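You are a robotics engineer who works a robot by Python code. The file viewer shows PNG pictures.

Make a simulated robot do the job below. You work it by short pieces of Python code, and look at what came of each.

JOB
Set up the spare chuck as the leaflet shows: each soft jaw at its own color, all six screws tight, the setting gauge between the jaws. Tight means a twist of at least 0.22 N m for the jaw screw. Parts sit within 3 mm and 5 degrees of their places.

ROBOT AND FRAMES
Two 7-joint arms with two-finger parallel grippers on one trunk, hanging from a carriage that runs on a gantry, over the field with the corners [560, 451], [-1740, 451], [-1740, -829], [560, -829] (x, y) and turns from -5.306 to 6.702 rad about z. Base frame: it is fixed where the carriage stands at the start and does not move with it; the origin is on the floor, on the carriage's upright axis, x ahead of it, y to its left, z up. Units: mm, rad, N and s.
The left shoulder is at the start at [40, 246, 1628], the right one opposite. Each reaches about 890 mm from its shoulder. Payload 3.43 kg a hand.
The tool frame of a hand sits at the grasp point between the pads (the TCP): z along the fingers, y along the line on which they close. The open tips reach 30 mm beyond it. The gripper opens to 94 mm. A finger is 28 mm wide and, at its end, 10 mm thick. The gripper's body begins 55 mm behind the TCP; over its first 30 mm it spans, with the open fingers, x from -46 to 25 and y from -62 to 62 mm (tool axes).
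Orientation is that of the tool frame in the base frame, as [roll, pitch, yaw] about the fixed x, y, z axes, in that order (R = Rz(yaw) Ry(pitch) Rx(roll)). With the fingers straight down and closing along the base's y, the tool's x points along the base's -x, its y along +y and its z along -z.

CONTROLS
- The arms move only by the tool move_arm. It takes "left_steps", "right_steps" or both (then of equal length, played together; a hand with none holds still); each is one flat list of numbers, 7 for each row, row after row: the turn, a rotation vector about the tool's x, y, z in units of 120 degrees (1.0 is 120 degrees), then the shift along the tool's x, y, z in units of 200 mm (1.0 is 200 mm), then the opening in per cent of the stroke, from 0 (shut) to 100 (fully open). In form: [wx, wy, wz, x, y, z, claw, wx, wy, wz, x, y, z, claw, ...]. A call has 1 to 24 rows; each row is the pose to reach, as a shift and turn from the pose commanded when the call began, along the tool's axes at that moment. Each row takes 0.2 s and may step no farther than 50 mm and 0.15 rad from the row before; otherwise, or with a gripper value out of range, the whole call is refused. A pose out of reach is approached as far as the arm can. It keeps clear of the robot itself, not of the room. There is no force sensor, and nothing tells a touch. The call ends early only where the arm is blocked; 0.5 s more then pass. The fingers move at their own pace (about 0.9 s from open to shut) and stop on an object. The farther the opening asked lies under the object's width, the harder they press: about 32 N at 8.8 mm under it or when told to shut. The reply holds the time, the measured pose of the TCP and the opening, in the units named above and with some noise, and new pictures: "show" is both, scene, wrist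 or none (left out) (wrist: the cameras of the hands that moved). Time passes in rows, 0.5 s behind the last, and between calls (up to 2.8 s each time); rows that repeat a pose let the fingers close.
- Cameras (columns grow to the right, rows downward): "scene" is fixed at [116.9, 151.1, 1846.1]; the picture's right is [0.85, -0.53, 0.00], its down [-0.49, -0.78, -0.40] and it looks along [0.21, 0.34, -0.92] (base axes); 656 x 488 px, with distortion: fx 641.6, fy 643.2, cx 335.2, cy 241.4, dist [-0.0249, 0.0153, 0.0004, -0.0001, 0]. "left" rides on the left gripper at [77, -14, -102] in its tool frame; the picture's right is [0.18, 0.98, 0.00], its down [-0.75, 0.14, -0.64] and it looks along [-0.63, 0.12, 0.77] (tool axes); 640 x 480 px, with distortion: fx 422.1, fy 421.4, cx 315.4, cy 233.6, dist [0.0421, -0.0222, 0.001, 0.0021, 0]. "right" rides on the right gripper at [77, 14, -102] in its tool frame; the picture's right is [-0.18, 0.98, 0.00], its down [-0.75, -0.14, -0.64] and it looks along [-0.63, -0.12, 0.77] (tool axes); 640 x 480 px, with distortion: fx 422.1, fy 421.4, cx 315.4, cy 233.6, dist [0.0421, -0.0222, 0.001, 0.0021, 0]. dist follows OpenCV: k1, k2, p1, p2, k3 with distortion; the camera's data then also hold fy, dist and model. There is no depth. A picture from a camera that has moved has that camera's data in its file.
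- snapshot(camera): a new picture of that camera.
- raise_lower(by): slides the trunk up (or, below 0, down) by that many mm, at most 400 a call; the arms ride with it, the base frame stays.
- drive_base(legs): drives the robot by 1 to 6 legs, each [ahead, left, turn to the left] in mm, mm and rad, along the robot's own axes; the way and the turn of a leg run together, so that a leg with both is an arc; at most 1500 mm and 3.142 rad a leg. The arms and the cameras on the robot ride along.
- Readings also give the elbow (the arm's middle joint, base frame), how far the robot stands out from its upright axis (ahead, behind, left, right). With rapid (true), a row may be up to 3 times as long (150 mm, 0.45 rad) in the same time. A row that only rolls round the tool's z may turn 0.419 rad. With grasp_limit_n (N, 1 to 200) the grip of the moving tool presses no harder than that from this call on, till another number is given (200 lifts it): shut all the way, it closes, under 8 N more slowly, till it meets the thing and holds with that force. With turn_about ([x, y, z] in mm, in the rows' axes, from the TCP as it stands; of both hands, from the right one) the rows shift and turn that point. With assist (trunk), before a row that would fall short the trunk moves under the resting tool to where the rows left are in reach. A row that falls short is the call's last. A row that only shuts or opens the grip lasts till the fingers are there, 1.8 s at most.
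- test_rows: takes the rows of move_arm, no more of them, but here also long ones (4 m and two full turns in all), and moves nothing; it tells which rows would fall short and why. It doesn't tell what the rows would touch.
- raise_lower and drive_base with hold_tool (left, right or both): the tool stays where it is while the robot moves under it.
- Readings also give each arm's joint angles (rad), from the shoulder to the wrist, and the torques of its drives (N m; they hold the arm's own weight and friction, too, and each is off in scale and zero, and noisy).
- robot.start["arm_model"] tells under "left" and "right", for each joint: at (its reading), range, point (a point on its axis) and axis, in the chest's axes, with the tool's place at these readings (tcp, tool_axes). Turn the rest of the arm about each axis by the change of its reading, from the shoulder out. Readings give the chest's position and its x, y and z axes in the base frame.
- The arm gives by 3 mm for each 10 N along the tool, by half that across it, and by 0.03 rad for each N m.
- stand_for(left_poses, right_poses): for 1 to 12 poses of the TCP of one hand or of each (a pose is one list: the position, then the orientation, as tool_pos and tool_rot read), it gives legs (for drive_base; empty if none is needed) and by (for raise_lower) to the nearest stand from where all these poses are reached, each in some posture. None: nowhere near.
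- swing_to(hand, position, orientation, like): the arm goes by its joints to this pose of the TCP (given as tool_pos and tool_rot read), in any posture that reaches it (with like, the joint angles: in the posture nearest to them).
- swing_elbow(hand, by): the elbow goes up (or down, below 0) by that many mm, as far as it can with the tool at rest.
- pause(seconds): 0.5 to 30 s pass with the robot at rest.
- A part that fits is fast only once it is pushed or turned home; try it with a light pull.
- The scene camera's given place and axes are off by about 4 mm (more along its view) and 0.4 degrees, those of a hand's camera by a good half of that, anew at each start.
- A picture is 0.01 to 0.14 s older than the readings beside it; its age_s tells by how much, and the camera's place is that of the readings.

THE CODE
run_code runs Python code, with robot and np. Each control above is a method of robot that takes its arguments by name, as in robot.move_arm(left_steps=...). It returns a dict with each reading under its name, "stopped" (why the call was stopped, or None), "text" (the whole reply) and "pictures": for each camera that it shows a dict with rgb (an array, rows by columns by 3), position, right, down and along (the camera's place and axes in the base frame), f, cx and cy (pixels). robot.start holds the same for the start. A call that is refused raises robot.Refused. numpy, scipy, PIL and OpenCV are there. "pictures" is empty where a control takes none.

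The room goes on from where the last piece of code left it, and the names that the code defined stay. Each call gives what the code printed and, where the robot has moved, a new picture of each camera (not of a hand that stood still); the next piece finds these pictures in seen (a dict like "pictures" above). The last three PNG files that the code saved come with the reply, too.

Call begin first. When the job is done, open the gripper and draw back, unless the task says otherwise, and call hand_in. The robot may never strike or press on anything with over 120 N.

Request:
begin()

```text
The code runs in /workdir/runs/start0.
t: 0.0
left_tool_pos: [324.4, 458.4, 1197.3]
left_tool_rot: [3.141, 0.0, 3.141]
left_gripper_width: 94.0
left_joint angles: [0.019, 1.312, -0.349, 1.908, -1.344, -0.353, 1.915]
left_joint torques: [9.55, 15.01, 8.49, 1.93, 0.2, -0.09, -0.02]
left_elbow: [68.8, 571.0, 1531.6]
right_tool_pos: [384.9, 74.7, 1176.7]
right_tool_rot: [-3.14, 0.0, -3.14]
right_gripper_width: 93.9
right_joint angles: [0.202, -0.154, -0.782, 1.573, 0.141, -1.826, 0.656]
right_joint torques: [10.08, -9.95, 0.59, 9.18, 0.06, 0.03, -0.01]
right_elbow: [129.2, -171.2, 1308.5]
trunk travel left (down, up): [-781.0, 0.0]
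robot x, y, heading: [0.7, -1.8, 0.002]
stands out: [439.0, 94.0, 647.0, 312.0]
chest position: [0.6, -0.8, 1628.9]
chest axes: [[1.0, 0.0, 0.0], [0.0, 1.0, 0.0], [0.0, 0.0, 1.0]]
at 0 s; pictures: scene, right, left
```

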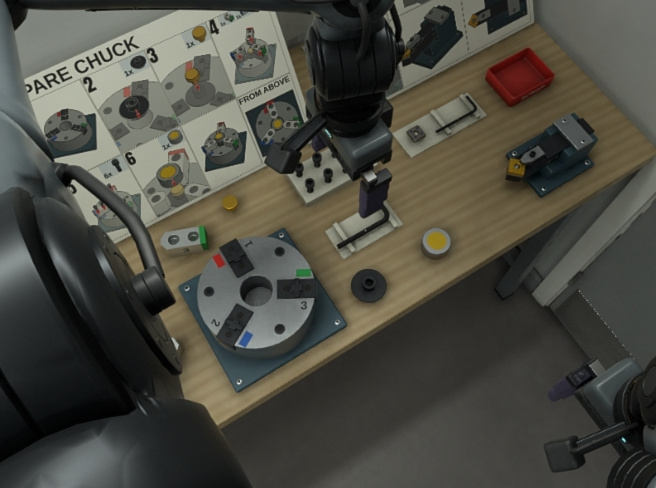

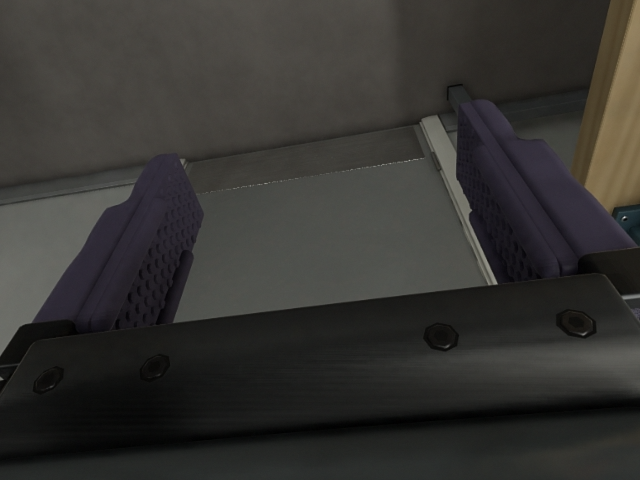

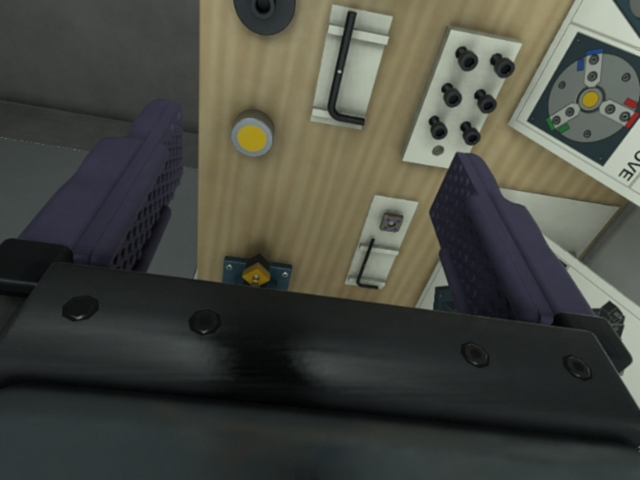

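```python
import json, cv2
from PIL import Image
s=robot.start
for k,v in s.items():
    if k not in('pictures','text'): print(k,v)
for c,p in s['pictures'].items():
    print(c,{k:v for k,v in p.items() if k!='rgb'})
im=Image.fromarray(s['pictures']['scene']['rgb']); im.resize((1968,1464),Image.LANCZOS).save('a.png')
```

```text
stopped None
t 0.0
left_tool_pos [324.4, 458.4, 1197.3]
left_tool_rot [3.141, 0.0, 3.141]
left_gripper_width 94.0
left_joint angles [0.019, 1.312, -0.349, 1.908, -1.344, -0.353, 1.915]
left_joint torques [9.55, 15.01, 8.49, 1.93, 0.2, -0.09, -0.02]
left_elbow [68.8, 571.0, 1531.6]
right_tool_pos [384.9, 74.7, 1176.7]
right_tool_rot [-3.14, 0.0, -3.14]
right_gripper_width 93.9
right_joint angles [0.202, -0.154, -0.782, 1.573, 0.141, -1.826, 0.656]
right_joint torques [10.08, -9.95, 0.59, 9.18, 0.06, 0.03, -0.01]
right_elbow [129.2, -171.2, 1308.5]
trunk travel left (down, up) [-781.0, 0.0]
robot x, y, heading [0.7, -1.8, 0.002]
stands out [439.0, 94.0, 647.0, 312.0]
chest position [0.6, -0.8, 1628.9]
chest axes [[1.0, 0.0, 0.0], [0.0, 1.0, 0.0], [0.0, 0.0, 1.0]]
arm_model {'left': {'at': [0.01833, 1.31196, -0.34872, 1.9073, -1.34408, -0.35238, 1.91445], 'range': [[-1.15192, 2.96706], [-0.40143, 2.56563], [-2.56563, 2.56563], [0.03491, 2.51327], [-1.46608, 1.46608], [-2.00713, 2.00713], [-3.00197, 3.00197]], 'point': [[40.0, 173.2, 0.0], [40.0, 246.2, 0.0], [40.5, 344.4, -26.0], [71.2, 571.0, -96.5], [333.3, 484.9, -167.0], [324.2, 459.5, -240.3], [324.2, 459.5, -295.3]], 'axis': [[0.0, -1.0, 0.0], [0.9998, 0.0, 0.0184], [-0.0047, -0.9667, 0.2559], [-0.3249, -0.2405, -0.9146], [-0.3167, -0.8836, 0.3449], [-0.9414, 0.3373, 0.0], [-0.0001, -0.0002, 1.0]], 'slides': [False, False, False, False, False, False, False], 'tcp': [324.2, 459.5, -430.3], 'tool_axes':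 [[-1.0, 0.0004, -0.0001], [0.0004, 1.0, 0.0002], [0.0001, 0.0002, -1.0]]}, 'right': {'at': [0.20176, -0.15272, -0.78243, 1.57307, 0.14155, -1.82561, 0.65642], 'range': [[-1.15192, 2.96706], [-0.40143, 2.56563], [-2.56563, 2.56563], [0.03491, 2.51327], [-1.46608, 1.46608], [-2.00713, 2.00713], [-3.00197, 3.00197]], 'point': [[40.0, -173.2, 0.0], [40.0, -246.2, 0.0], [60.1, -230.7, -98.4], [128.2, -172.8, -320.3], [324.8, 29.1, -279.9], [384.7, 75.3, -260.2], [384.7, 75.3, -315.2]], 'axis': [[0.0, -1.0, 0.0], [-0.9797, 0.0, -0.2004], [0.1981, 0.1522, -0.9683], [0.7124, -0.7009, 0.0355], [0.1996, 0.1538, -0.9677], [0.6103, -0.7922, 0.0], [-0.0001, 0.0, -1.0]], 'slides': [False, False, False, False, False, False, False], 'tcp': [384.7, 75.3, -450.2], 'tool_axes': [[-1.0, 0.0001, 0.0001], [0.0001, 1.0, 0.0], [-0.0001, 0.0, -1.0]]}}
scene {'position': array([ 116.9,  151.1, 1846.1]), 'right': array([ 0.8472, -0.5312,  0.    ]), 'down': array([-0.4877, -0.7779, -0.3962]), 'along': array([ 0.2104,  0.3356, -0.9182]), 'f': 641.6, 'cx': 335.2, 'cy': 241.4, 'fy': 643.2, 'dist': array([-0.0249,  0.0153,  0.0004, -0.0001,  0.    ]), 'model': 'radial', 'age_s': 0.093}
right {'position': array([ 307.7,   88.9, 1281.4]), 'right': array([1.838e-01, 9.830e-01, 8.000e-04]), 'down': array([ 0.7542, -0.1416,  0.6411]), 'along': array([ 0.6303, -0.1172, -0.7675]), 'f': 422.1, 'cx': 315.4, 'cy': 233.6, 'fy': 421.4, 'dist': array([ 0.0421, -0.0222,  0.001 ,  0.0021,  0.    ]), 'model': 'radial', 'age_s': 0.111}
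left {'position': array([ 246.8,  446.4, 1298.9]), 'right': array([-1.837e-01,  9.830e-01, -3.000e-04]), 'down': array([0.7535, 0.1409, 0.6422]), 'along': array([ 0.6313,  0.1177, -0.7666]), 'f': 422.1, 'cx': 315.4, 'cy': 233.6, 'fy': 421.4, 'dist': array([ 0.0421, -0.0222,  0.001 ,  0.0021,  0.    ]), 'model': 'radial', 'age_s': 0.105}
at 0 s; pictures: a.png
```

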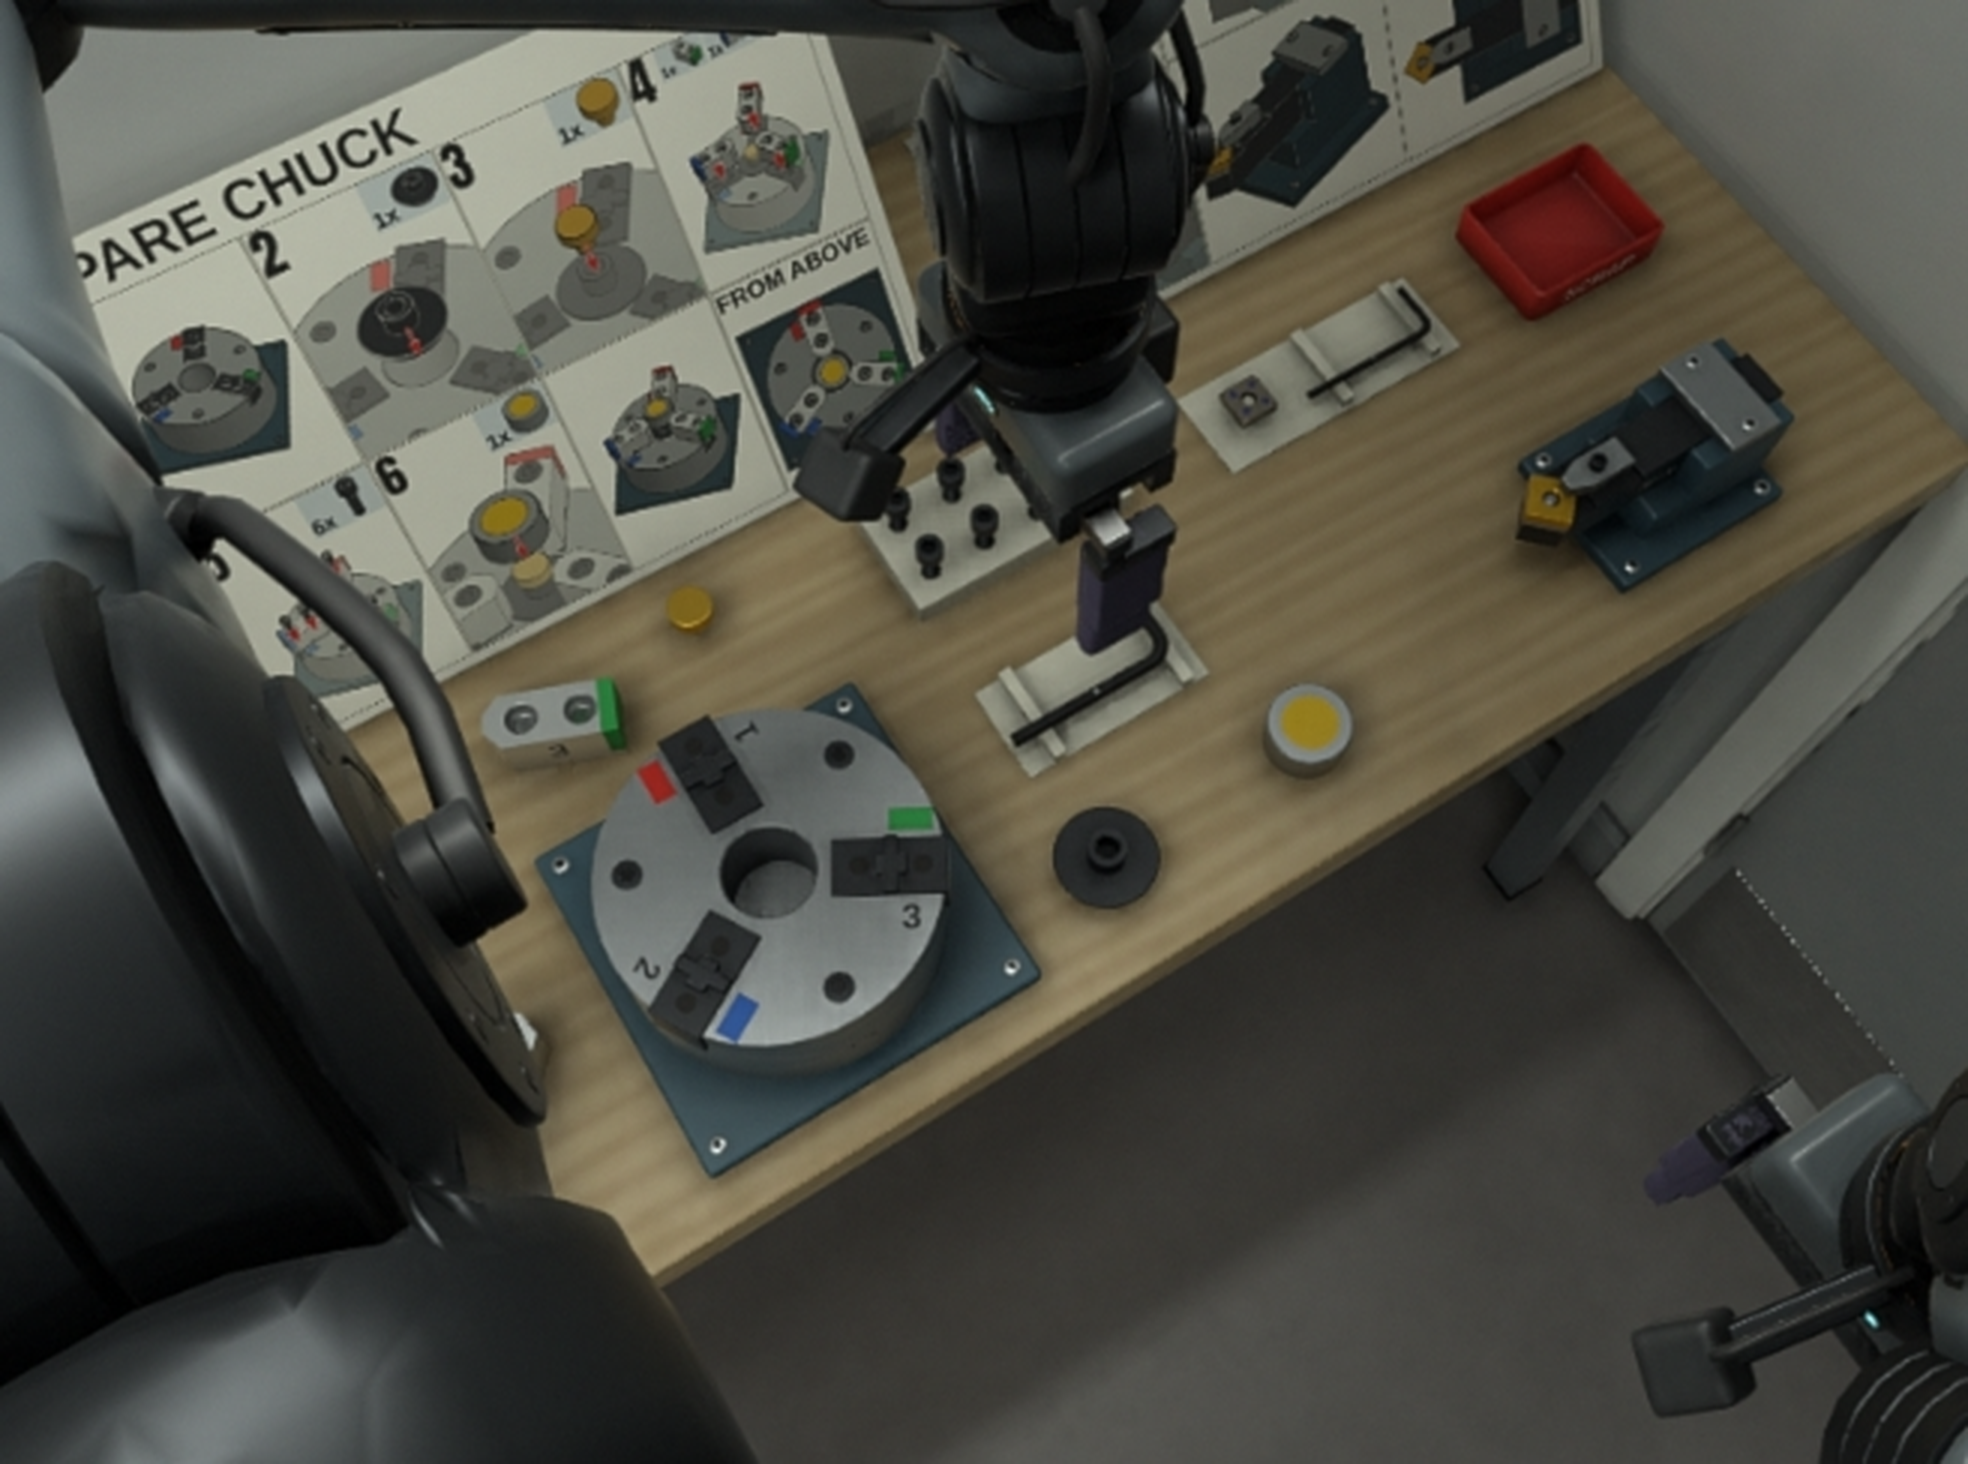

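```python
from scipy.spatial.transform import Rotation as Rot
np.set_printoptions(precision=2,suppress=True,linewidth=150)
def K_(p): return np.array([[p['f'],0,p['cx']],[0,p.get('fy',p['f']),p['cy']],[0,0,1.]])
def Rc(p): 
    M=np.array([p['right'],p['down'],p['along']]).T
    U,_,V=np.linalg.svd(M); return U@V
def ray(p,uv):
    n=cv2.undistortPoints(np.array([[uv]],float),K_(p),np.array(p['dist'],float))[0,0]
    d=Rc(p)@np.array([n[0],n[1],1.]); return np.array(p['position'],float),d/np.linalg.norm(d)
def onz(p,uv,z):
    o,d=ray(p,uv); return o+d*(z-o[2])/d[2]
def proj(p,X):
    X=np.atleast_2d(np.array(X,float)); Y=(X-p['position'])@Rc(p)
    u,_=cv2.projectPoints(Y,np.zeros(3),np.zeros(3),K_(p),np.array(p['dist'],float)); return u[:,0,:]
def tri(obs):
    A=np.zeros((3,3));b=np.zeros(3)
    for p,uv in obs:
        o,d=ray(p,uv);M=np.eye(3)-np.outer(d,d);A+=M;b+=M@o
    X=np.linalg.solve(A,b)
    return X,[np.round(proj(p,X)[0]-uv,1) for p,uv in obs]
S0=s['pictures']['scene'];L0=s['pictures']['left']
print('gauge',tri([(S0,(436.5,240.5)),(L0,(252,137.5))]))
print('keytip',tri([(S0,(338.5,246.5)),(L0,(351.5,12))]))
print('insert',tri([(S0,(416,133)),(L0,(392,222))]))
print('plate corner',tri([(S0,(411,157)),(L0,(373,196))]))
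```

```text
gauge (array([480.69, 418.56, 868.38]), [array([-1.2,  2. ]), array([0.9, 3.4])])
keytip (array([335.36, 494.69, 877.66]), [array([-1.7,  0.9]), array([-1.2,  3.9])])
insert (array([588.2 , 621.13, 838.17]), [array([0.3, 1.8]), array([1.8, 1.6])])
plate corner (array([548.49, 582.1 , 842.47]), [array([-0.1,  2.1]), array([1.8, 2.2])])
at 0 s; pictures: none, as the robot has not moved
```

```python
for n,uv,z in [('chuck c',(256.3,290.5),930),('plate c1',(238,391),855),('plate c2',(346,324),855),('plate c3',(284,228),855),('plate c4',(178,287),855),('stop',(369,286),860),('pin',(230,203),870),('green jaw',(184,238),875),('jaw?',(175,343),870),('screw',(310,183),880),('leaflet bl',(117,243),850),('leaflet br',(300,160),850),('table edge',(220,428),850),('table corner',(655,154),850),('table back',(536,24),850)]:
    print(n,onz(S0,uv,z))
```

```text
chuck c [183.51 481.04 930.  ]
plate c1 [ 85.78 381.64 855.  ]
plate c2 [282.64 383.02 855.  ]
plate c3 [283.53 580.52 855.  ]
plate c4 [ 83.32 581.31 855.  ]
stop [347.62 415.66 860.  ]
pin [226.64 663.2  870.  ]
green jaw [130.8  644.16 875.  ]
jaw? [ 38.61 494.86 870.  ]
screw [359.41 618.89 880.  ]
leaflet bl [ 30.59 709.06 850.  ]
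leaflet br [375.9  682.78 850.  ]
table edge [ 36.06 348.75 850.  ]
table corner [926.18 353.68 850.  ]
table back [933.86 701.37 850.  ]
at 0 s; pictures: none, as the robot has not moved
```

```python
last={k:v for k,v in s.items()}
def Rof(r,h): return Rot.from_euler('xyz',r[h+'_tool_rot']).as_matrix()
def Pof(r,h): return np.array(r[h+'_tool_pos'],float)
cmd={h:[Pof(s,h),Rof(s,h),100.] for h in('left','right')}
def Rdown(yaw_deg,tilt=0,side=0):
    # yaw 0: as at start (camera looks along +x); yaw 90: camera looks along +y. tilt>0: fingers lean toward view direction
    return Rot.from_euler('z',yaw_deg,degrees=True).as_matrix()@np.diag([-1.,1,-1])@Rot.from_euler('y',-tilt,degrees=True).as_matrix()@Rot.from_euler('x',side,degrees=True).as_matrix()
def sync(h,r=None):
    r=r or last
    cmd[h][0]=Pof(r,h);cmd[h][1]=Rof(r,h)
def rows_for(h,poses):
    P0,R0,_=cmd[h];out=[]
    for P,R,g in poses:
        w=Rot.from_matrix(R0.T@R).as_rotvec()/np.radians(120); d=R0.T@(np.array(P)-P0)/200
        out+=[float(x) for x in (*w,*d,g)]
    return out
def interp(a,b,step=40,astep=0.13,nmin=1):
    P0,R0,g0=a;P1,R1,g1=b
    w=Rot.from_matrix(R0.T@R1).as_rotvec()
    n=max(nmin,int(np.ceil(np.linalg.norm(np.array(P1)-P0)/step-1e-9)),int(np.ceil(np.linalg.norm(w)/astep-1e-9)))
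    return [(P0+(np.array(P1)-P0)*i/n,R0@Rot.from_rotvec(w*i/n).as_matrix(),g1) for i in range(1,n+1)]
def err(h,r=None):
    r=r or last
    return Pof(r,h)-cmd[h][0],np.degrees(Rot.from_matrix(Rof(r,h)@cmd[h][1].T).as_rotvec())
def play(h,poses,verbose=True,**kw):
    global last
    for i in range(0,len(poses),24):
        ch=poses[i:i+24]
        r=robot.move_arm(**{h+'_steps':rows_for(h,ch)},**kw); last=r
        cmd[h]=[np.array(ch[-1][0],float),ch[-1][1],ch[-1][2]]
        if r['stopped']:
            print('STOPPED',r['stopped']);print(r['text']); sync(h); break
    if verbose: rep(h)
    return r
def rep(h):
    e=err(h);print(h,'t',last['t'],'pos',Pof(last,h),'err',e[0],e[1],'w',last[h+'_gripper_width'],'q',np.array(last[h+'_joint angles']))
def go(h,P=None,R=None,g=None,step=40,astep=0.13,nmin=1,hold=0,**kw):
    a=cmd[h];b=[a[0] if P is None else np.array(P,float),a[1] if R is None else R,a[2] if g is None else g]
    ps=interp(a,b,step,astep,nmin);ps+=[ps[-1]]*hold
    return play(h,ps,**kw)
def test(h,P,R):
    r=robot.test_rows(**{h+'_steps':rows_for(h,[(np.array(P,float),R,cmd[h][2])])});print(r['text']);return r
test('left',[250,480,1200],Rdown(70,15))
test('left',[200,480,1200],Rdown(90,15))
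```

```text
left hand would fall short: row 1 (row 1: joint 5, 7 at its end (1 is at the shoulder); short by 4.0 mm and 0.07 rad; another posture of the arm reaches the last pose; with assist the robot looks for a place from which the rows are in reach)
left hand would fall short: row 1 (row 1: joint 3, 7 at its end (1 is at the shoulder); short by 41.0 mm and 0.541 rad; another posture of the arm reaches the last pose; with assist the robot looks for a place from which the rows are in reach)
at 0 s; pictures: scene
```

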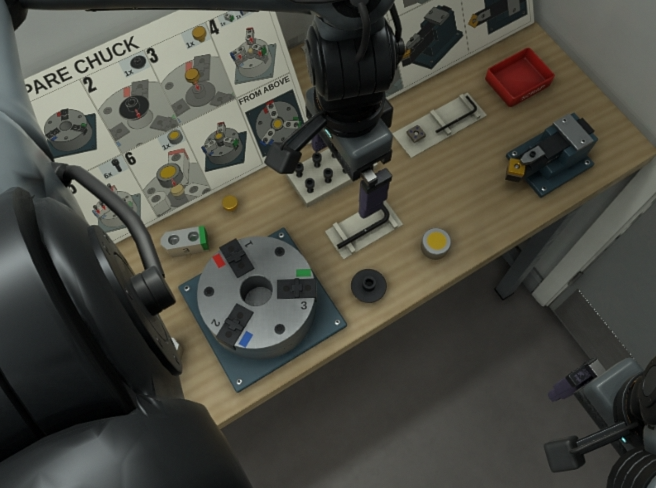

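```python
r=robot.drive_base(legs=[[0,0,0.55]]);last=r;print(r['text'])
print({k:v for k,v in r['pictures']['scene'].items() if k!='rgb'})
```

```text
t: 2.0
left_tool_pos: [46.1, 559.6, 1197.5]
left_tool_rot: [-3.14, 0.002, -2.61]
left_gripper_width: 94.0
left_joint angles: [0.017, 1.312, -0.349, 1.908, -1.344, -0.353, 1.915]
left_joint torques: [9.95, 14.3, 8.22, 1.79, 0.12, -0.14, -0.02]
left_elbow: [-227.8, 525.3, 1532.9]
right_tool_pos: [292.6, 260.8, 1178.1]
right_tool_rot: [-3.141, 0.0, -2.61]
right_gripper_width: 93.9
right_joint angles: [0.202, -0.152, -0.782, 1.573, 0.141, -1.826, 0.656]
right_joint torques: [9.65, -9.9, 0.85, 8.97, 0.02, 0.06, -0.03]
right_elbow: [196.5, -83.3, 1305.7]
trunk travel left (down, up): [-781.0, 0.0]
robot x, y, heading: [-0.5, 0.8, 0.536]
stands out: [439.0, 94.0, 647.0, 312.0]
chest position: [0.6, -0.8, 1628.9]
chest axes: [[0.8615, 0.5078, 0.0], [-0.5078, 0.8615, 0.0], [0.0, 0.0, 1.0]]
{'position': array([ 116.9,  151.1, 1846.1]), 'right': array([ 0.85, -0.53,  0.  ]), 'down': array([-0.49, -0.78, -0.4 ]), 'along': array([ 0.21,  0.34, -0.92]), 'f': 641.6, 'cx': 335.2, 'cy': 241.4, 'fy': 643.2, 'dist': array([-0.02,  0.02,  0.  , -0.  ,  0.  ]), 'model': 'radial', 'age_s': 0.095}
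at 2 s; pictures: scene, right, left
```

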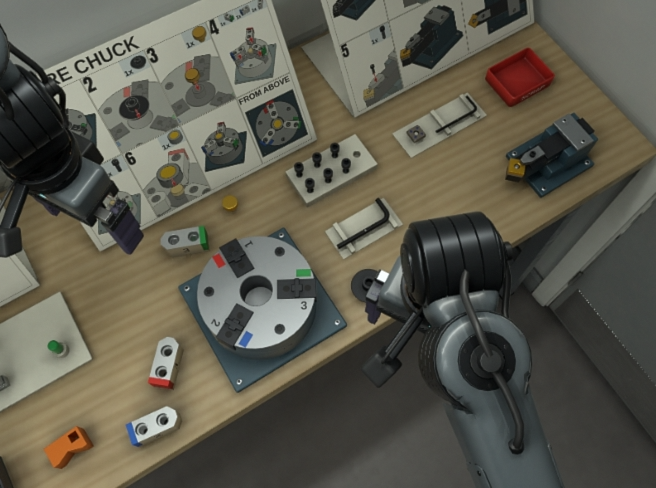

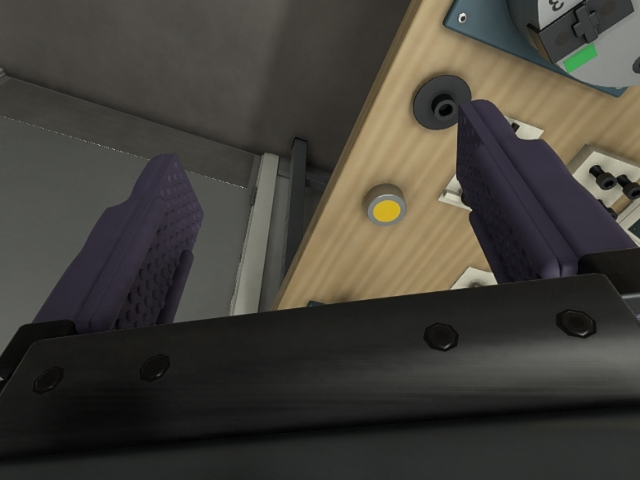

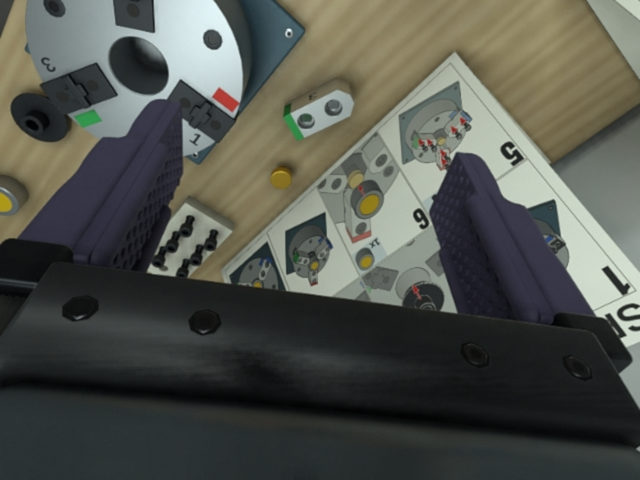

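```python
S1=r['pictures']['scene']
Image.fromarray(S1['rgb']).resize((1968,1464),Image.LANCZOS).save('a.png')
r=robot.drive_base(legs=[[0,0,1.571-0.536]]);last=r;print(r['text'])
sync('left');sync('right')
```

```text
t: 5.0
left_tool_pos: [-465.7, 316.6, 1198.7]
left_tool_rot: [3.141, 0.0, -1.552]
left_gripper_width: 94.0
left_joint angles: [0.017, 1.312, -0.347, 1.908, -1.342, -0.351, 1.915]
left_joint torques: [9.89, 14.4, 8.25, 1.73, 0.17, -0.19, -0.01]
left_elbow: [-575.9, 62.1, 1534.0]
right_tool_pos: [-83.5, 385.1, 1177.8]
right_tool_rot: [3.14, 0.001, -1.552]
right_gripper_width: 93.9
right_joint angles: [0.202, -0.152, -0.784, 1.573, 0.141, -1.826, 0.656]
right_joint torques: [9.74, -9.79, 0.62, 9.32, 0.08, 0.09, -0.01]
right_elbow: [167.7, 132.8, 1309.5]
trunk travel left (down, up): [-781.0, 0.0]
robot x, y, heading: [-1.0, -1.2, 1.586]
stands out: [439.0, 94.0, 647.0, 312.0]
chest position: [0.5, -0.8, 1628.9]
chest axes: [[-0.0177, 0.9998, -0.0001], [-0.9998, -0.0177, 0.0001], [0.0001, 0.0001, 1.0]]
at 5 s; pictures: scene, right, left, a.png
```

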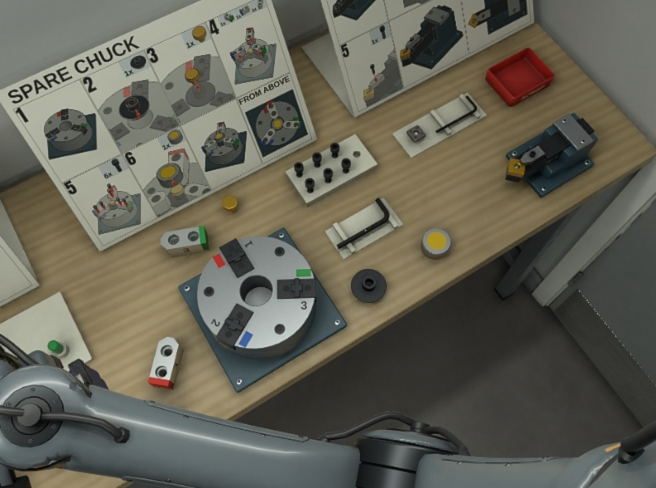

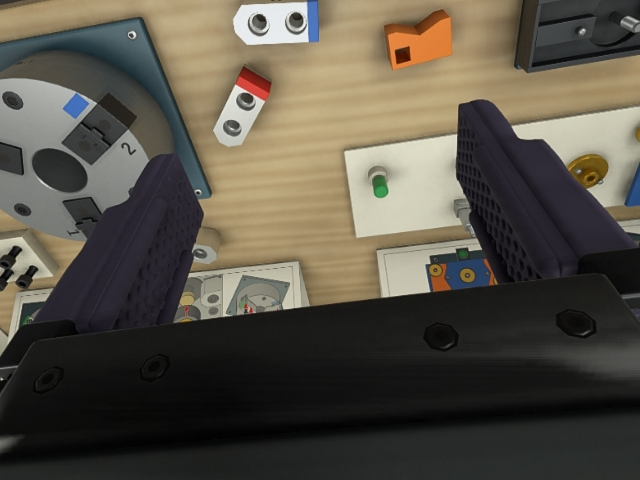

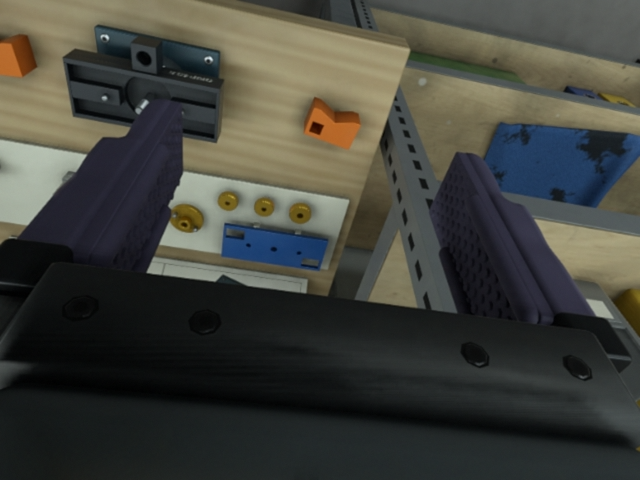

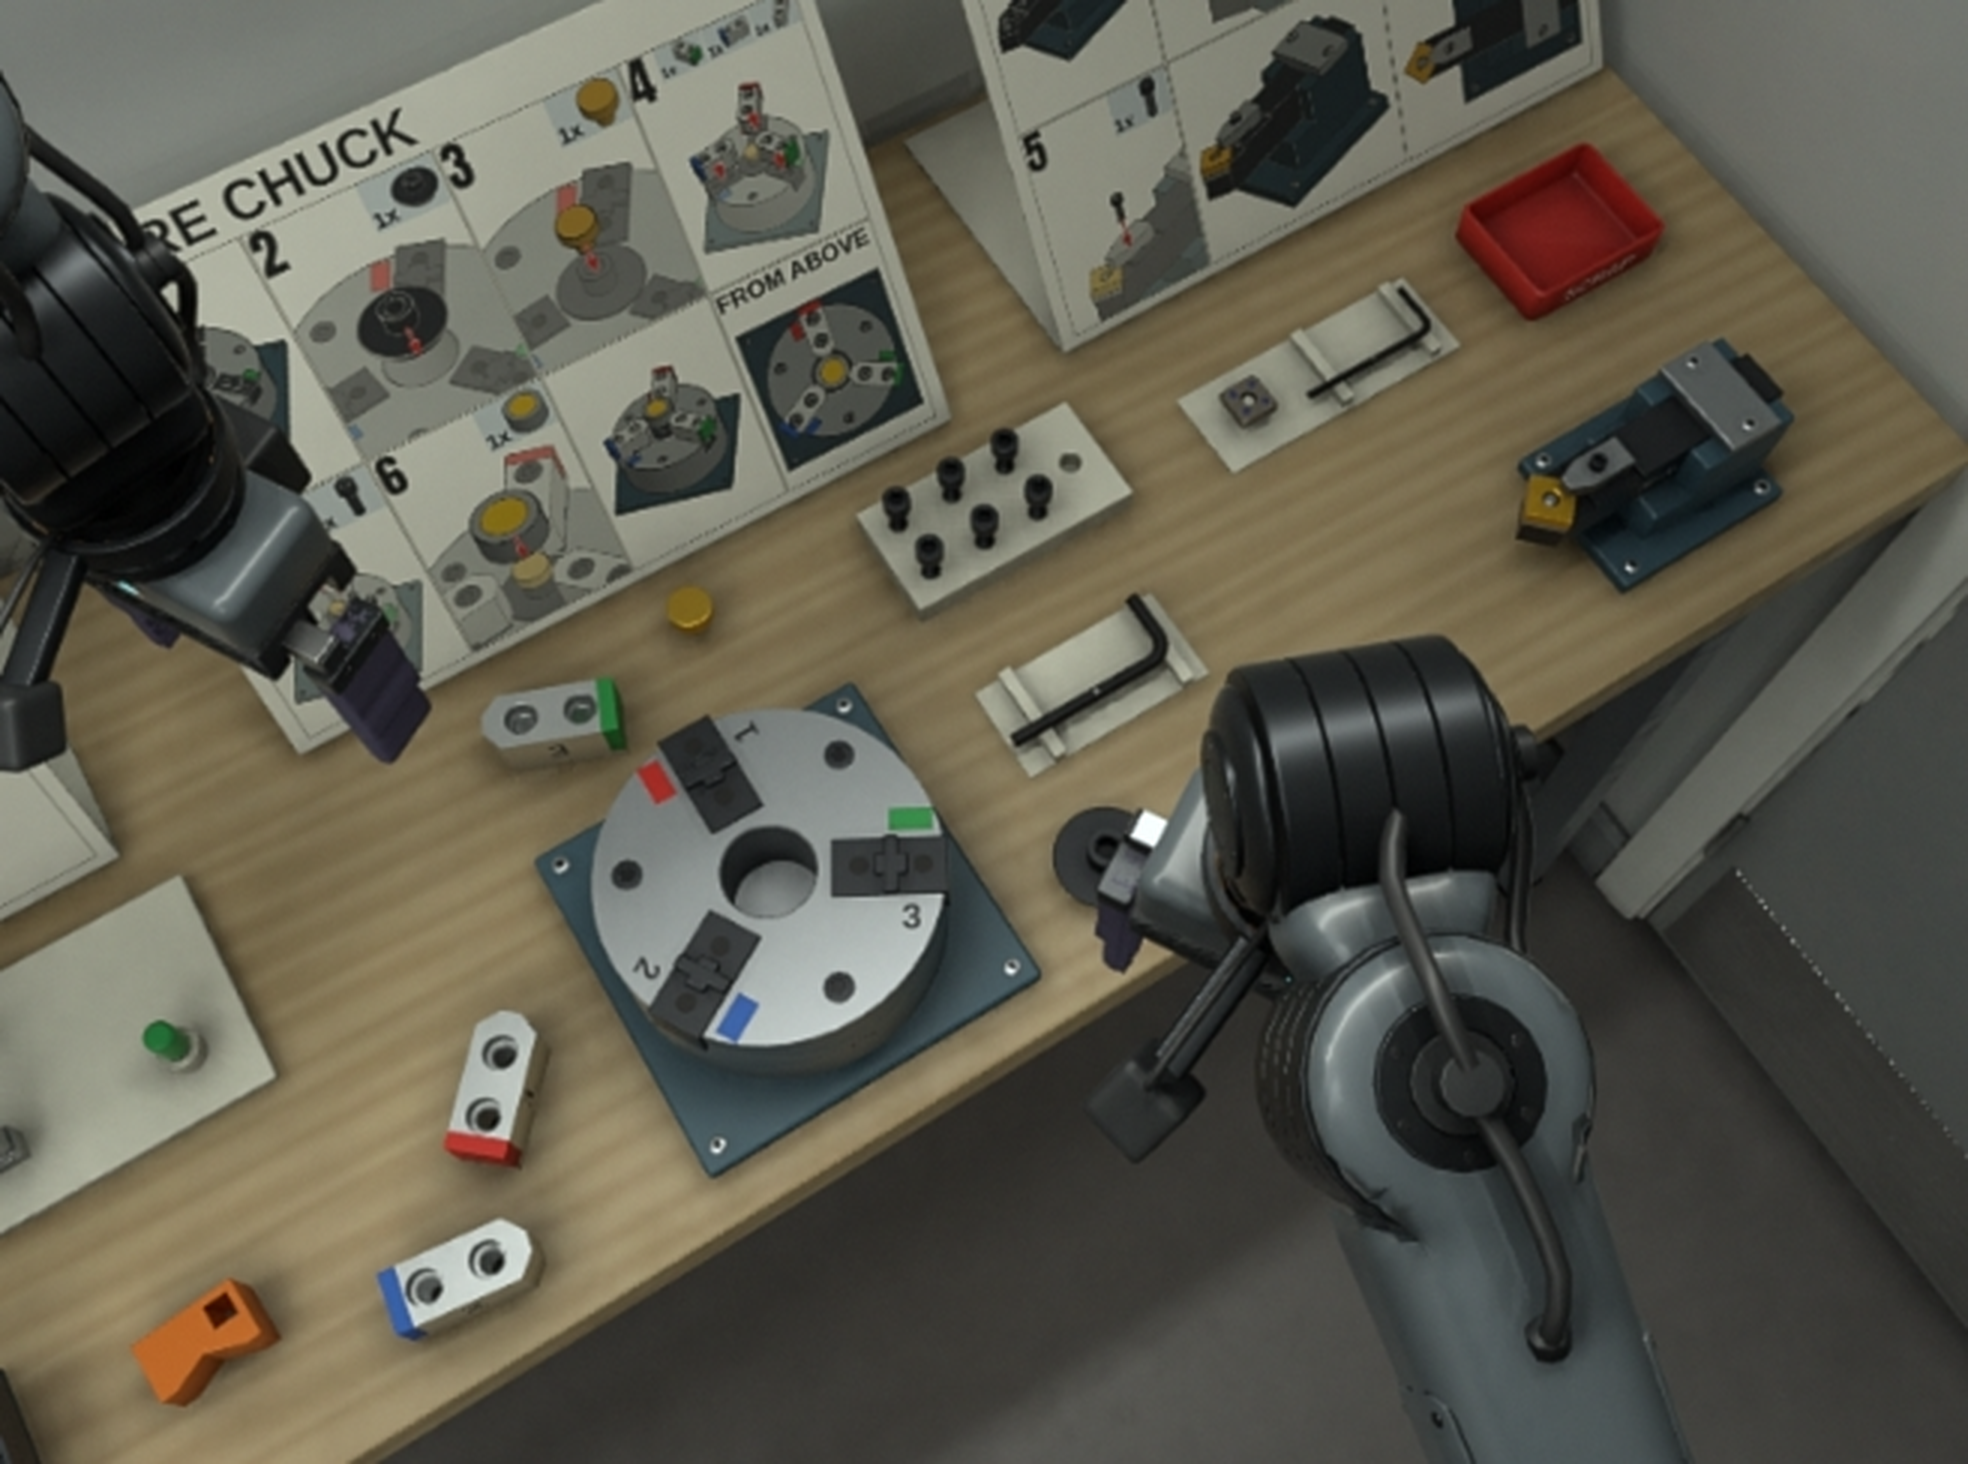

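```python
S2=last['pictures']['scene']
test('right',[200,500,1170],Rdown(90,25))
r=go('right',[200,500,1170],Rdown(90,25))
```

```text
every row is in reach
right t 7.6 pos [ 202.2  497.3 1169.9] err [ 2.2 -2.7 -0.1] [ 0.15 -0.13 -0.19] w 93.9 q [-0.03  0.1  -0.17  1.85 -0.02 -1.38  0.23]
at 8 s; pictures: scene, right
```

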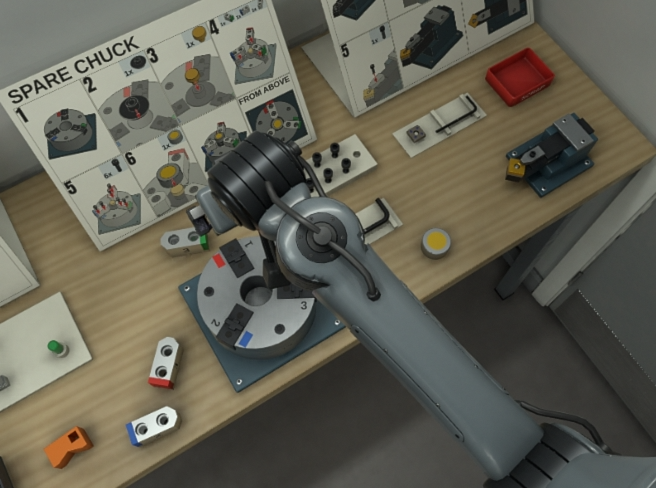

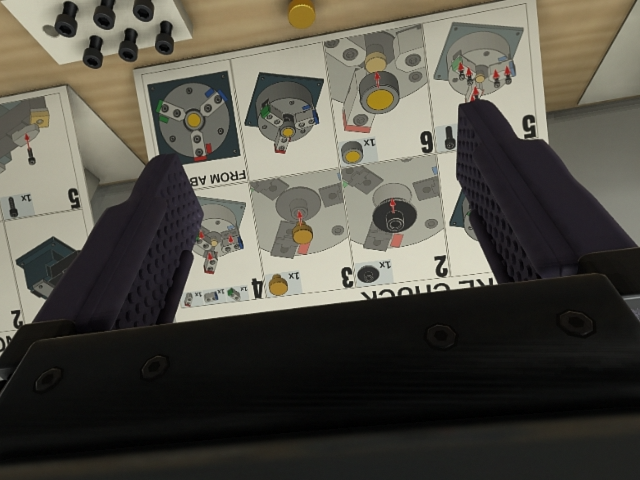

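```python
A=seen['right']
print('2',tri([(S2,(90,85)),(A,(441,266))]))
print('3',tri([(S2,(152.5,55.5)),(A,(346,278))]))
print('6',tri([(S2,(130,159)),(A,(426,141))]))
print('bl',tri([(S2,(100.5,250.5)),(A,(535,-3))]))
print('br',tri([(S2,(316,139.5)),(A,(134,69))]))
print('pin',tri([(S2,(230,202.5)),(A,(301.5,17))]))
```

```text
2 (array([ 118.14,  832.57, 1077.65]), [array([-1.5,  1.4]), array([-2.6,  1.1])])
3 (array([ 220.38,  834.45, 1076.45]), [array([-1. ,  0.5]), array([-1.5,  0.3])])
6 (array([115.8 , 770.13, 958.08]), [array([-1.1,  1.4]), array([-2.4,  1.5])])
bl (array([  1.44, 698.75, 866.69]), [array([-0.2,  2. ]), array([-2.4,  3.6])])
br (array([429.11, 715.01, 829.51]), [array([0.3, 0.1]), array([0.5, 0.3])])
pin (array([225.13, 668.18, 861.27]), [array([-1.4,  1. ]), array([-2.8,  1.1])])
at 8 s; pictures: none, as the robot has not moved
```

```python
def snap(h): 
    r=robot.snapshot(camera=h); return r['pictures'][h]
def crop(p,box,k=3,rot=False):
    im=Image.fromarray(p['rgb'] if isinstance(p,dict) else p).crop(box); im=im.resize((int(im.width*k),int(im.height*k)),Image.BICUBIC)
    return im.rotate(180) if rot else im
def tile(ims,name,cols=2):
    w=max(i.width for i in ims);h=max(i.height for i in ims);rows=(len(ims)+cols-1)//cols
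    o=Image.new('RGB',(w*cols,h*rows))
    for k,i in enumerate(ims): o.paste(i,((k%cols)*w,(k//cols)*h))
    o.save(name)
ims=[]
for P,t in [([150,660,1090],38),([340,660,1090],38),([340,640,1010],30),([140,640,1010],30)]:
    go('right',P,Rdown(90,t),hold=1)
    p=snap('right');ims.append(crop(p,(80,0,560,320),2,True))
tile(ims,'a.png')
```

```text
right t 9.3 pos [ 150.4  657.1 1090.1] err [ 0.4 -2.9  0.1] [-0.13 -0.07 -0.18] w 93.9 q [ 0.39  0.03 -0.35  1.05  0.11 -0.79  0.28]
right t 10.7 pos [ 340.9  655.6 1089.4] err [ 0.9 -4.4 -0.6] [-0.13  0.03 -0.11] w 93.9 q [ 0.36  0.23 -0.01  1.04 -0.28 -0.72  0.28]
right t 11.8 pos [ 342.1  636.5 1009.8] err [ 2.1 -3.5 -0.2] [ 0.25 -0.23 -0.09] w 93.9 q [ 0.48  0.21 -0.05  0.68 -0.24 -0.6   0.21]
right t 13.5 pos [ 142.1  638.1 1008.3] err [ 2.1 -1.9 -1.7] [ 0.14 -0.23 -0.09] w 93.9 q [ 0.51 -0.06 -0.29  0.65  0.1  -0.65  0.24]
at 14 s; pictures: scene, right, a.png
```

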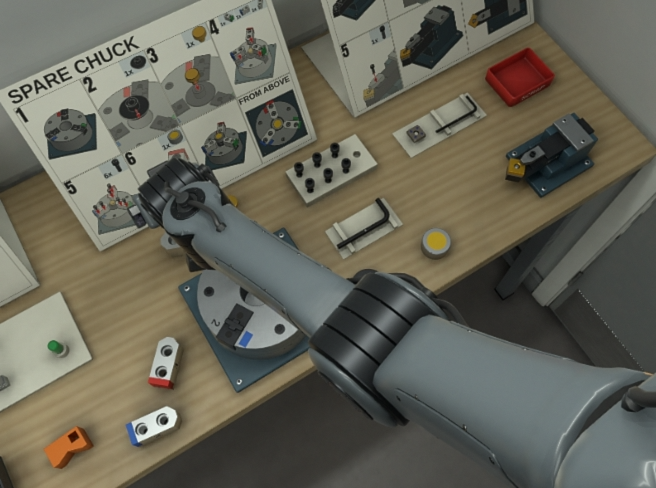

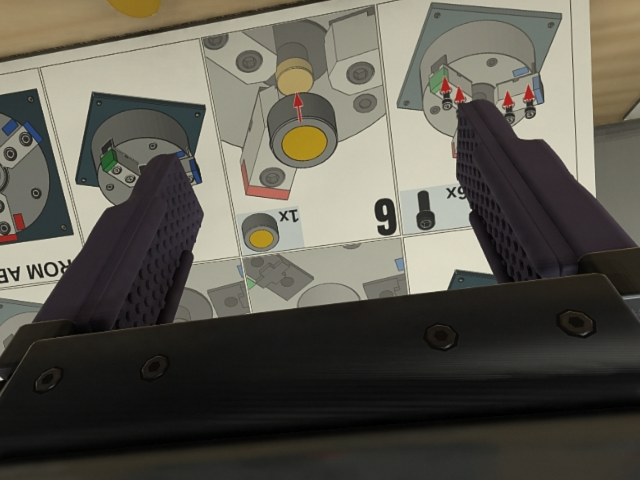

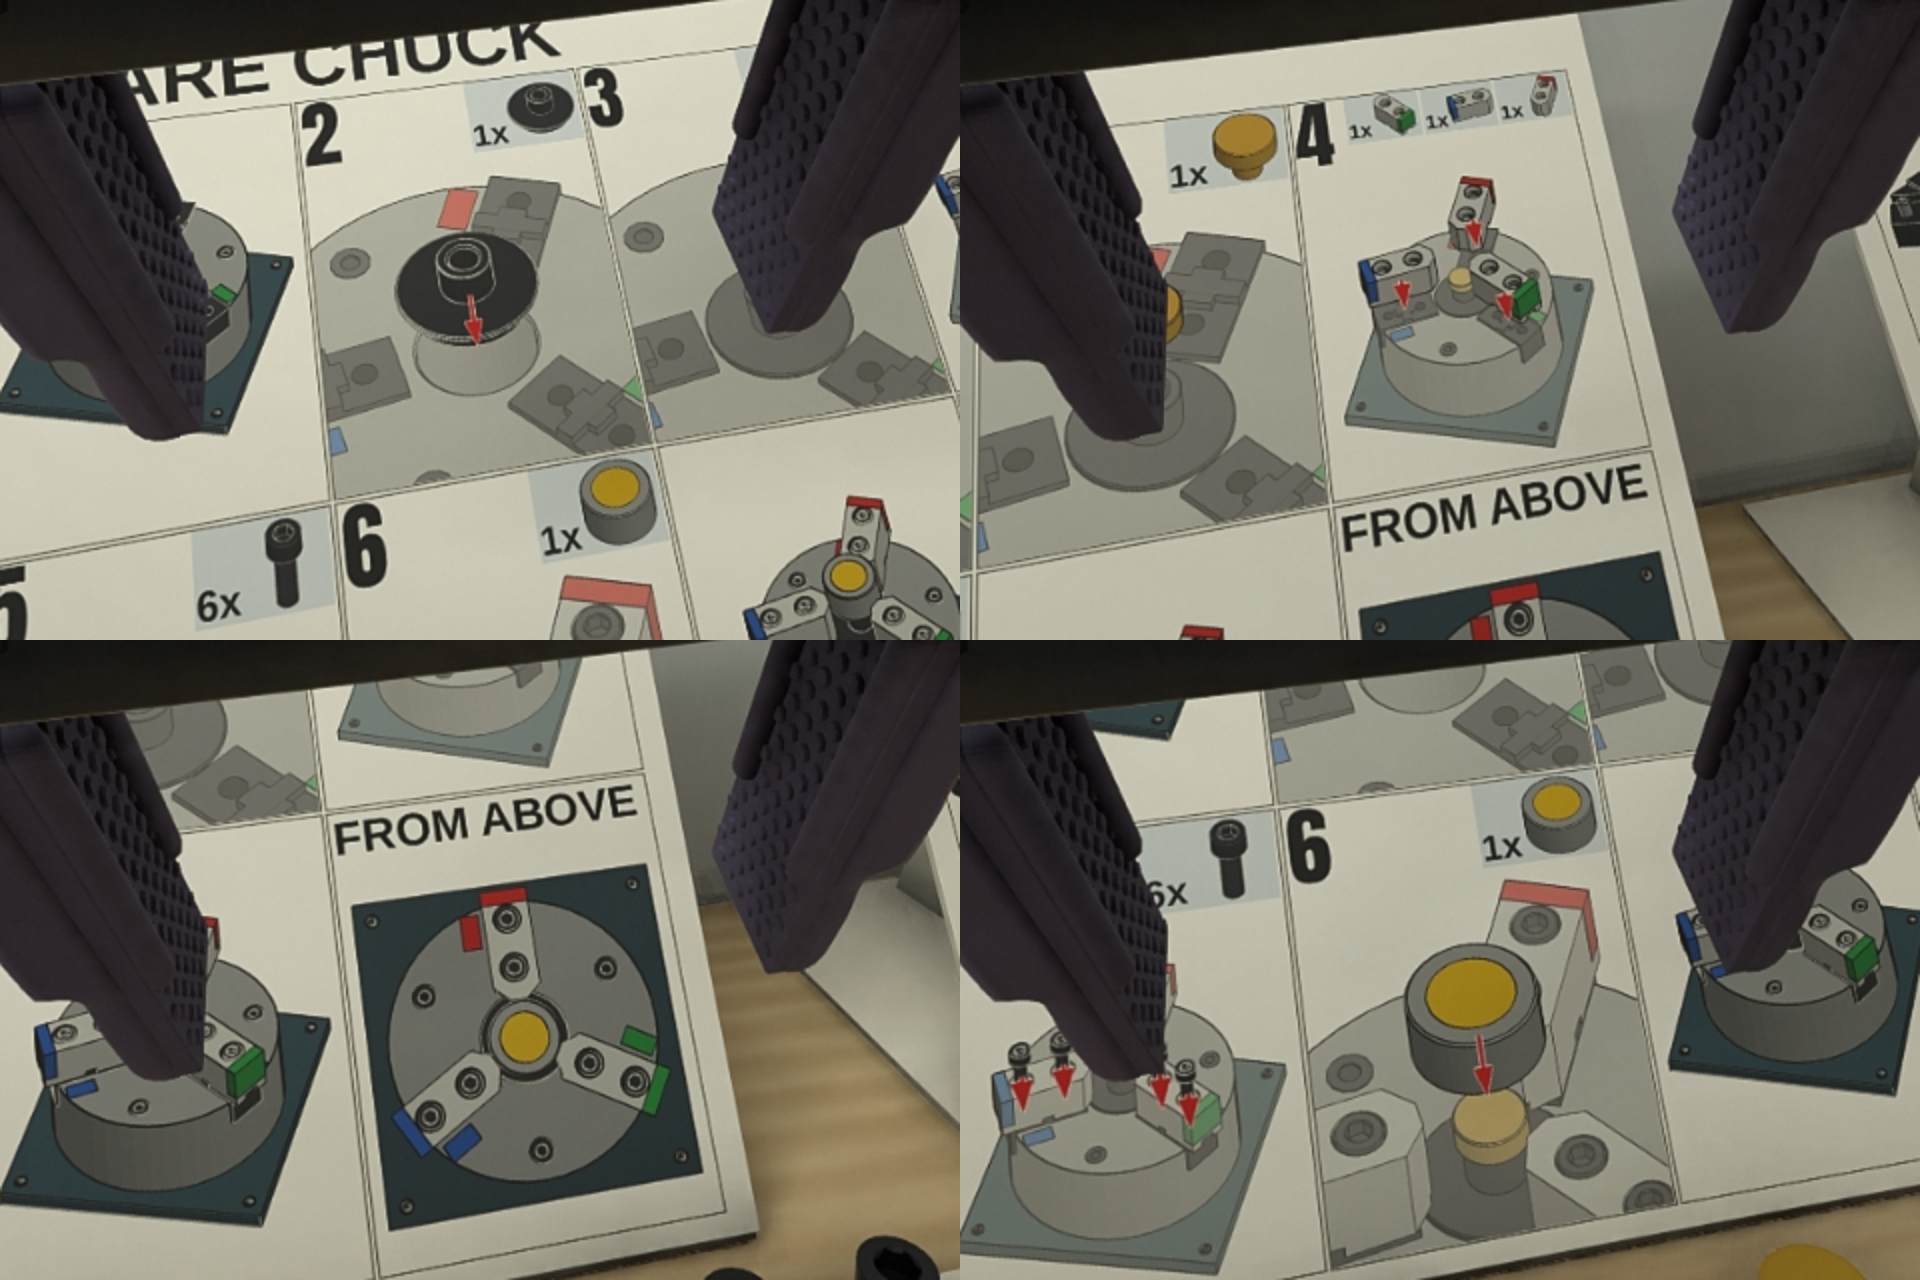

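```python
import time
go('right',[170,560,1060],Rdown(90,15))
go('right',[184,470,1030],Rdown(90,0),hold=1)
PP=[];RR=[];QQ=[];CC=[];TT=[]
for i in range(10):
    r=robot.snapshot(camera='right') if i%2 else robot.pause(seconds=0.5)
    if i<2: print(list(r.keys()),r['text'])
    if 'right_tool_pos' in r: print(r['t'],r['right_tool_pos'],r['right_tool_rot'],r['right_joint angles'],r['right_joint torques'],r.get('chest position'))
    if r['pictures']: p=r['pictures']['right'];print('   cam',p['position'],p['along'].tolist())
```

```text
right t 14.6 pos [ 172.6  557.3 1060.6] err [ 2.6 -2.7  0.6] [ 0.18 -0.2  -0.12] w 93.9 q [ 0.25  0.01 -0.2   1.23  0.02 -1.22  0.2 ]
right t 15.8 pos [ 185.7  468.4 1030.3] err [ 1.7 -1.6  0.3] [ 0.06 -0.03 -0.01] w 93.9 q [ 0.13 -0.01 -0.12  1.32 -0.03 -1.44  0.17]
['stopped', 'text', 't', 'left_tool_pos', 'left_tool_rot', 'left_gripper_width', 'left_joint angles', 'left_joint torques', 'left_elbow', 'right_tool_pos', 'right_tool_rot', 'right_gripper_width', 'right_joint angles', 'right_joint torques', 'right_elbow', 'trunk travel left (down, up)', 'robot x, y, heading', 'stands out', 'chest position', 'chest axes', 'pictures'] t: 16.3
left_tool_pos: [-465.5, 317.0, 1198.7]
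left_tool_rot: [3.141, 0.0, -1.554]
left_gripper_width: 94.0
left_joint angles: [0.019, 1.312, -0.349, 1.908, -1.344, -0.353, 1.915]
left_joint torques: [9.46, 14.84, 8.57, 2.06, 0.21, -0.08, -0.06]
left_elbow: [-572.3, 59.8, 1535.1]
right_tool_pos: [185.8, 468.7, 1030.4]
right_tool_rot: [-3.141, 0.001, -1.571]
right_gripper_width: 93.9
right_joint angles: [0.127, -0.012, -0.122, 1.316, -0.026, -1.443, 0.168]
right_joint torques: [11.86, -1.0, 0.13, 8.96, 0.06, 0.05, 0.01]
right_elbow: [234.1, 120.1, 1295.9]
trunk travel left (down, up): [-781.0, 0.0]
robot x, y, heading: [-1.0, -1.2, 1.586]
stands out: [512.0, 94.0, 647.0, 304.0]
chest position: [0.6, -0.7, 1628.9]
chest axes: [[-0.017, 0.9999, 0.0], [-0.9999, -0.017, 0.0], [0.0, 0.0, 1.0]]
16.3 [185.8, 468.7, 1030.4] [-3.141, 0.001, -1.571] [0.127, -0.012, -0.122, 1.316, -0.026, -1.443, 0.168] [11.86, -1.0, 0.13, 8.96, 0.06, 0.05, 0.01] [0.6, -0.7, 1628.9]
['stopped', 'text', 'taken', 'pictures'] taken
   cam [ 171.1  393.6 1132.1] [0.1193, 0.6306, -0.7669]
16.8 [185.9, 468.7, 1030.4] [-3.141, 0.003, -1.571] [0.127, -0.012, -0.122, 1.316, -0.026, -1.443, 0.168] [11.83, -1.2, 0.07, 8.93, 0.03, -0.03, 0.02] [0.6, -0.7, 1628.9]
   cam [ 171.2  393.6 1132.1] [0.1194, 0.6308, -0.7667]
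17.3 [185.9, 468.7, 1030.4] [-3.141, 0.001, -1.571] [0.127, -0.012, -0.122, 1.316, -0.026, -1.443, 0.168] [11.61, -1.38, -0.09, 9.23, 0.0, -0.04, 0.01] [0.6, -0.7, 1628.9]
   cam [ 171.2  393.6 1132.1] [0.1194, 0.6307, -0.7668]
17.8 [185.9, 468.7, 1030.4] [-3.141, 0.001, -1.571] [0.127, -0.012, -0.122, 1.316, -0.026, -1.443, 0.168] [11.71, -1.46, 0.14, 8.96, 0.03, 0.0, 0.01] [0.6, -0.7, 1628.9]
   cam [ 171.2  393.6 1132.1] [0.1194, 0.6307, -0.7668]
18.3 [185.9, 468.7, 1030.4] [-3.141, 0.001, -1.571] [0.127, -0.012, -0.122, 1.316, -0.026, -1.443, 0.168] [11.87, -1.5, 0.47, 8.91, 0.06, -0.03, 0.03] [0.6, -0.7, 1628.9]
   cam [ 171.2  393.6 1132.1] [0.1194, 0.6307, -0.7668]
at 18 s; pictures: scene, right
```

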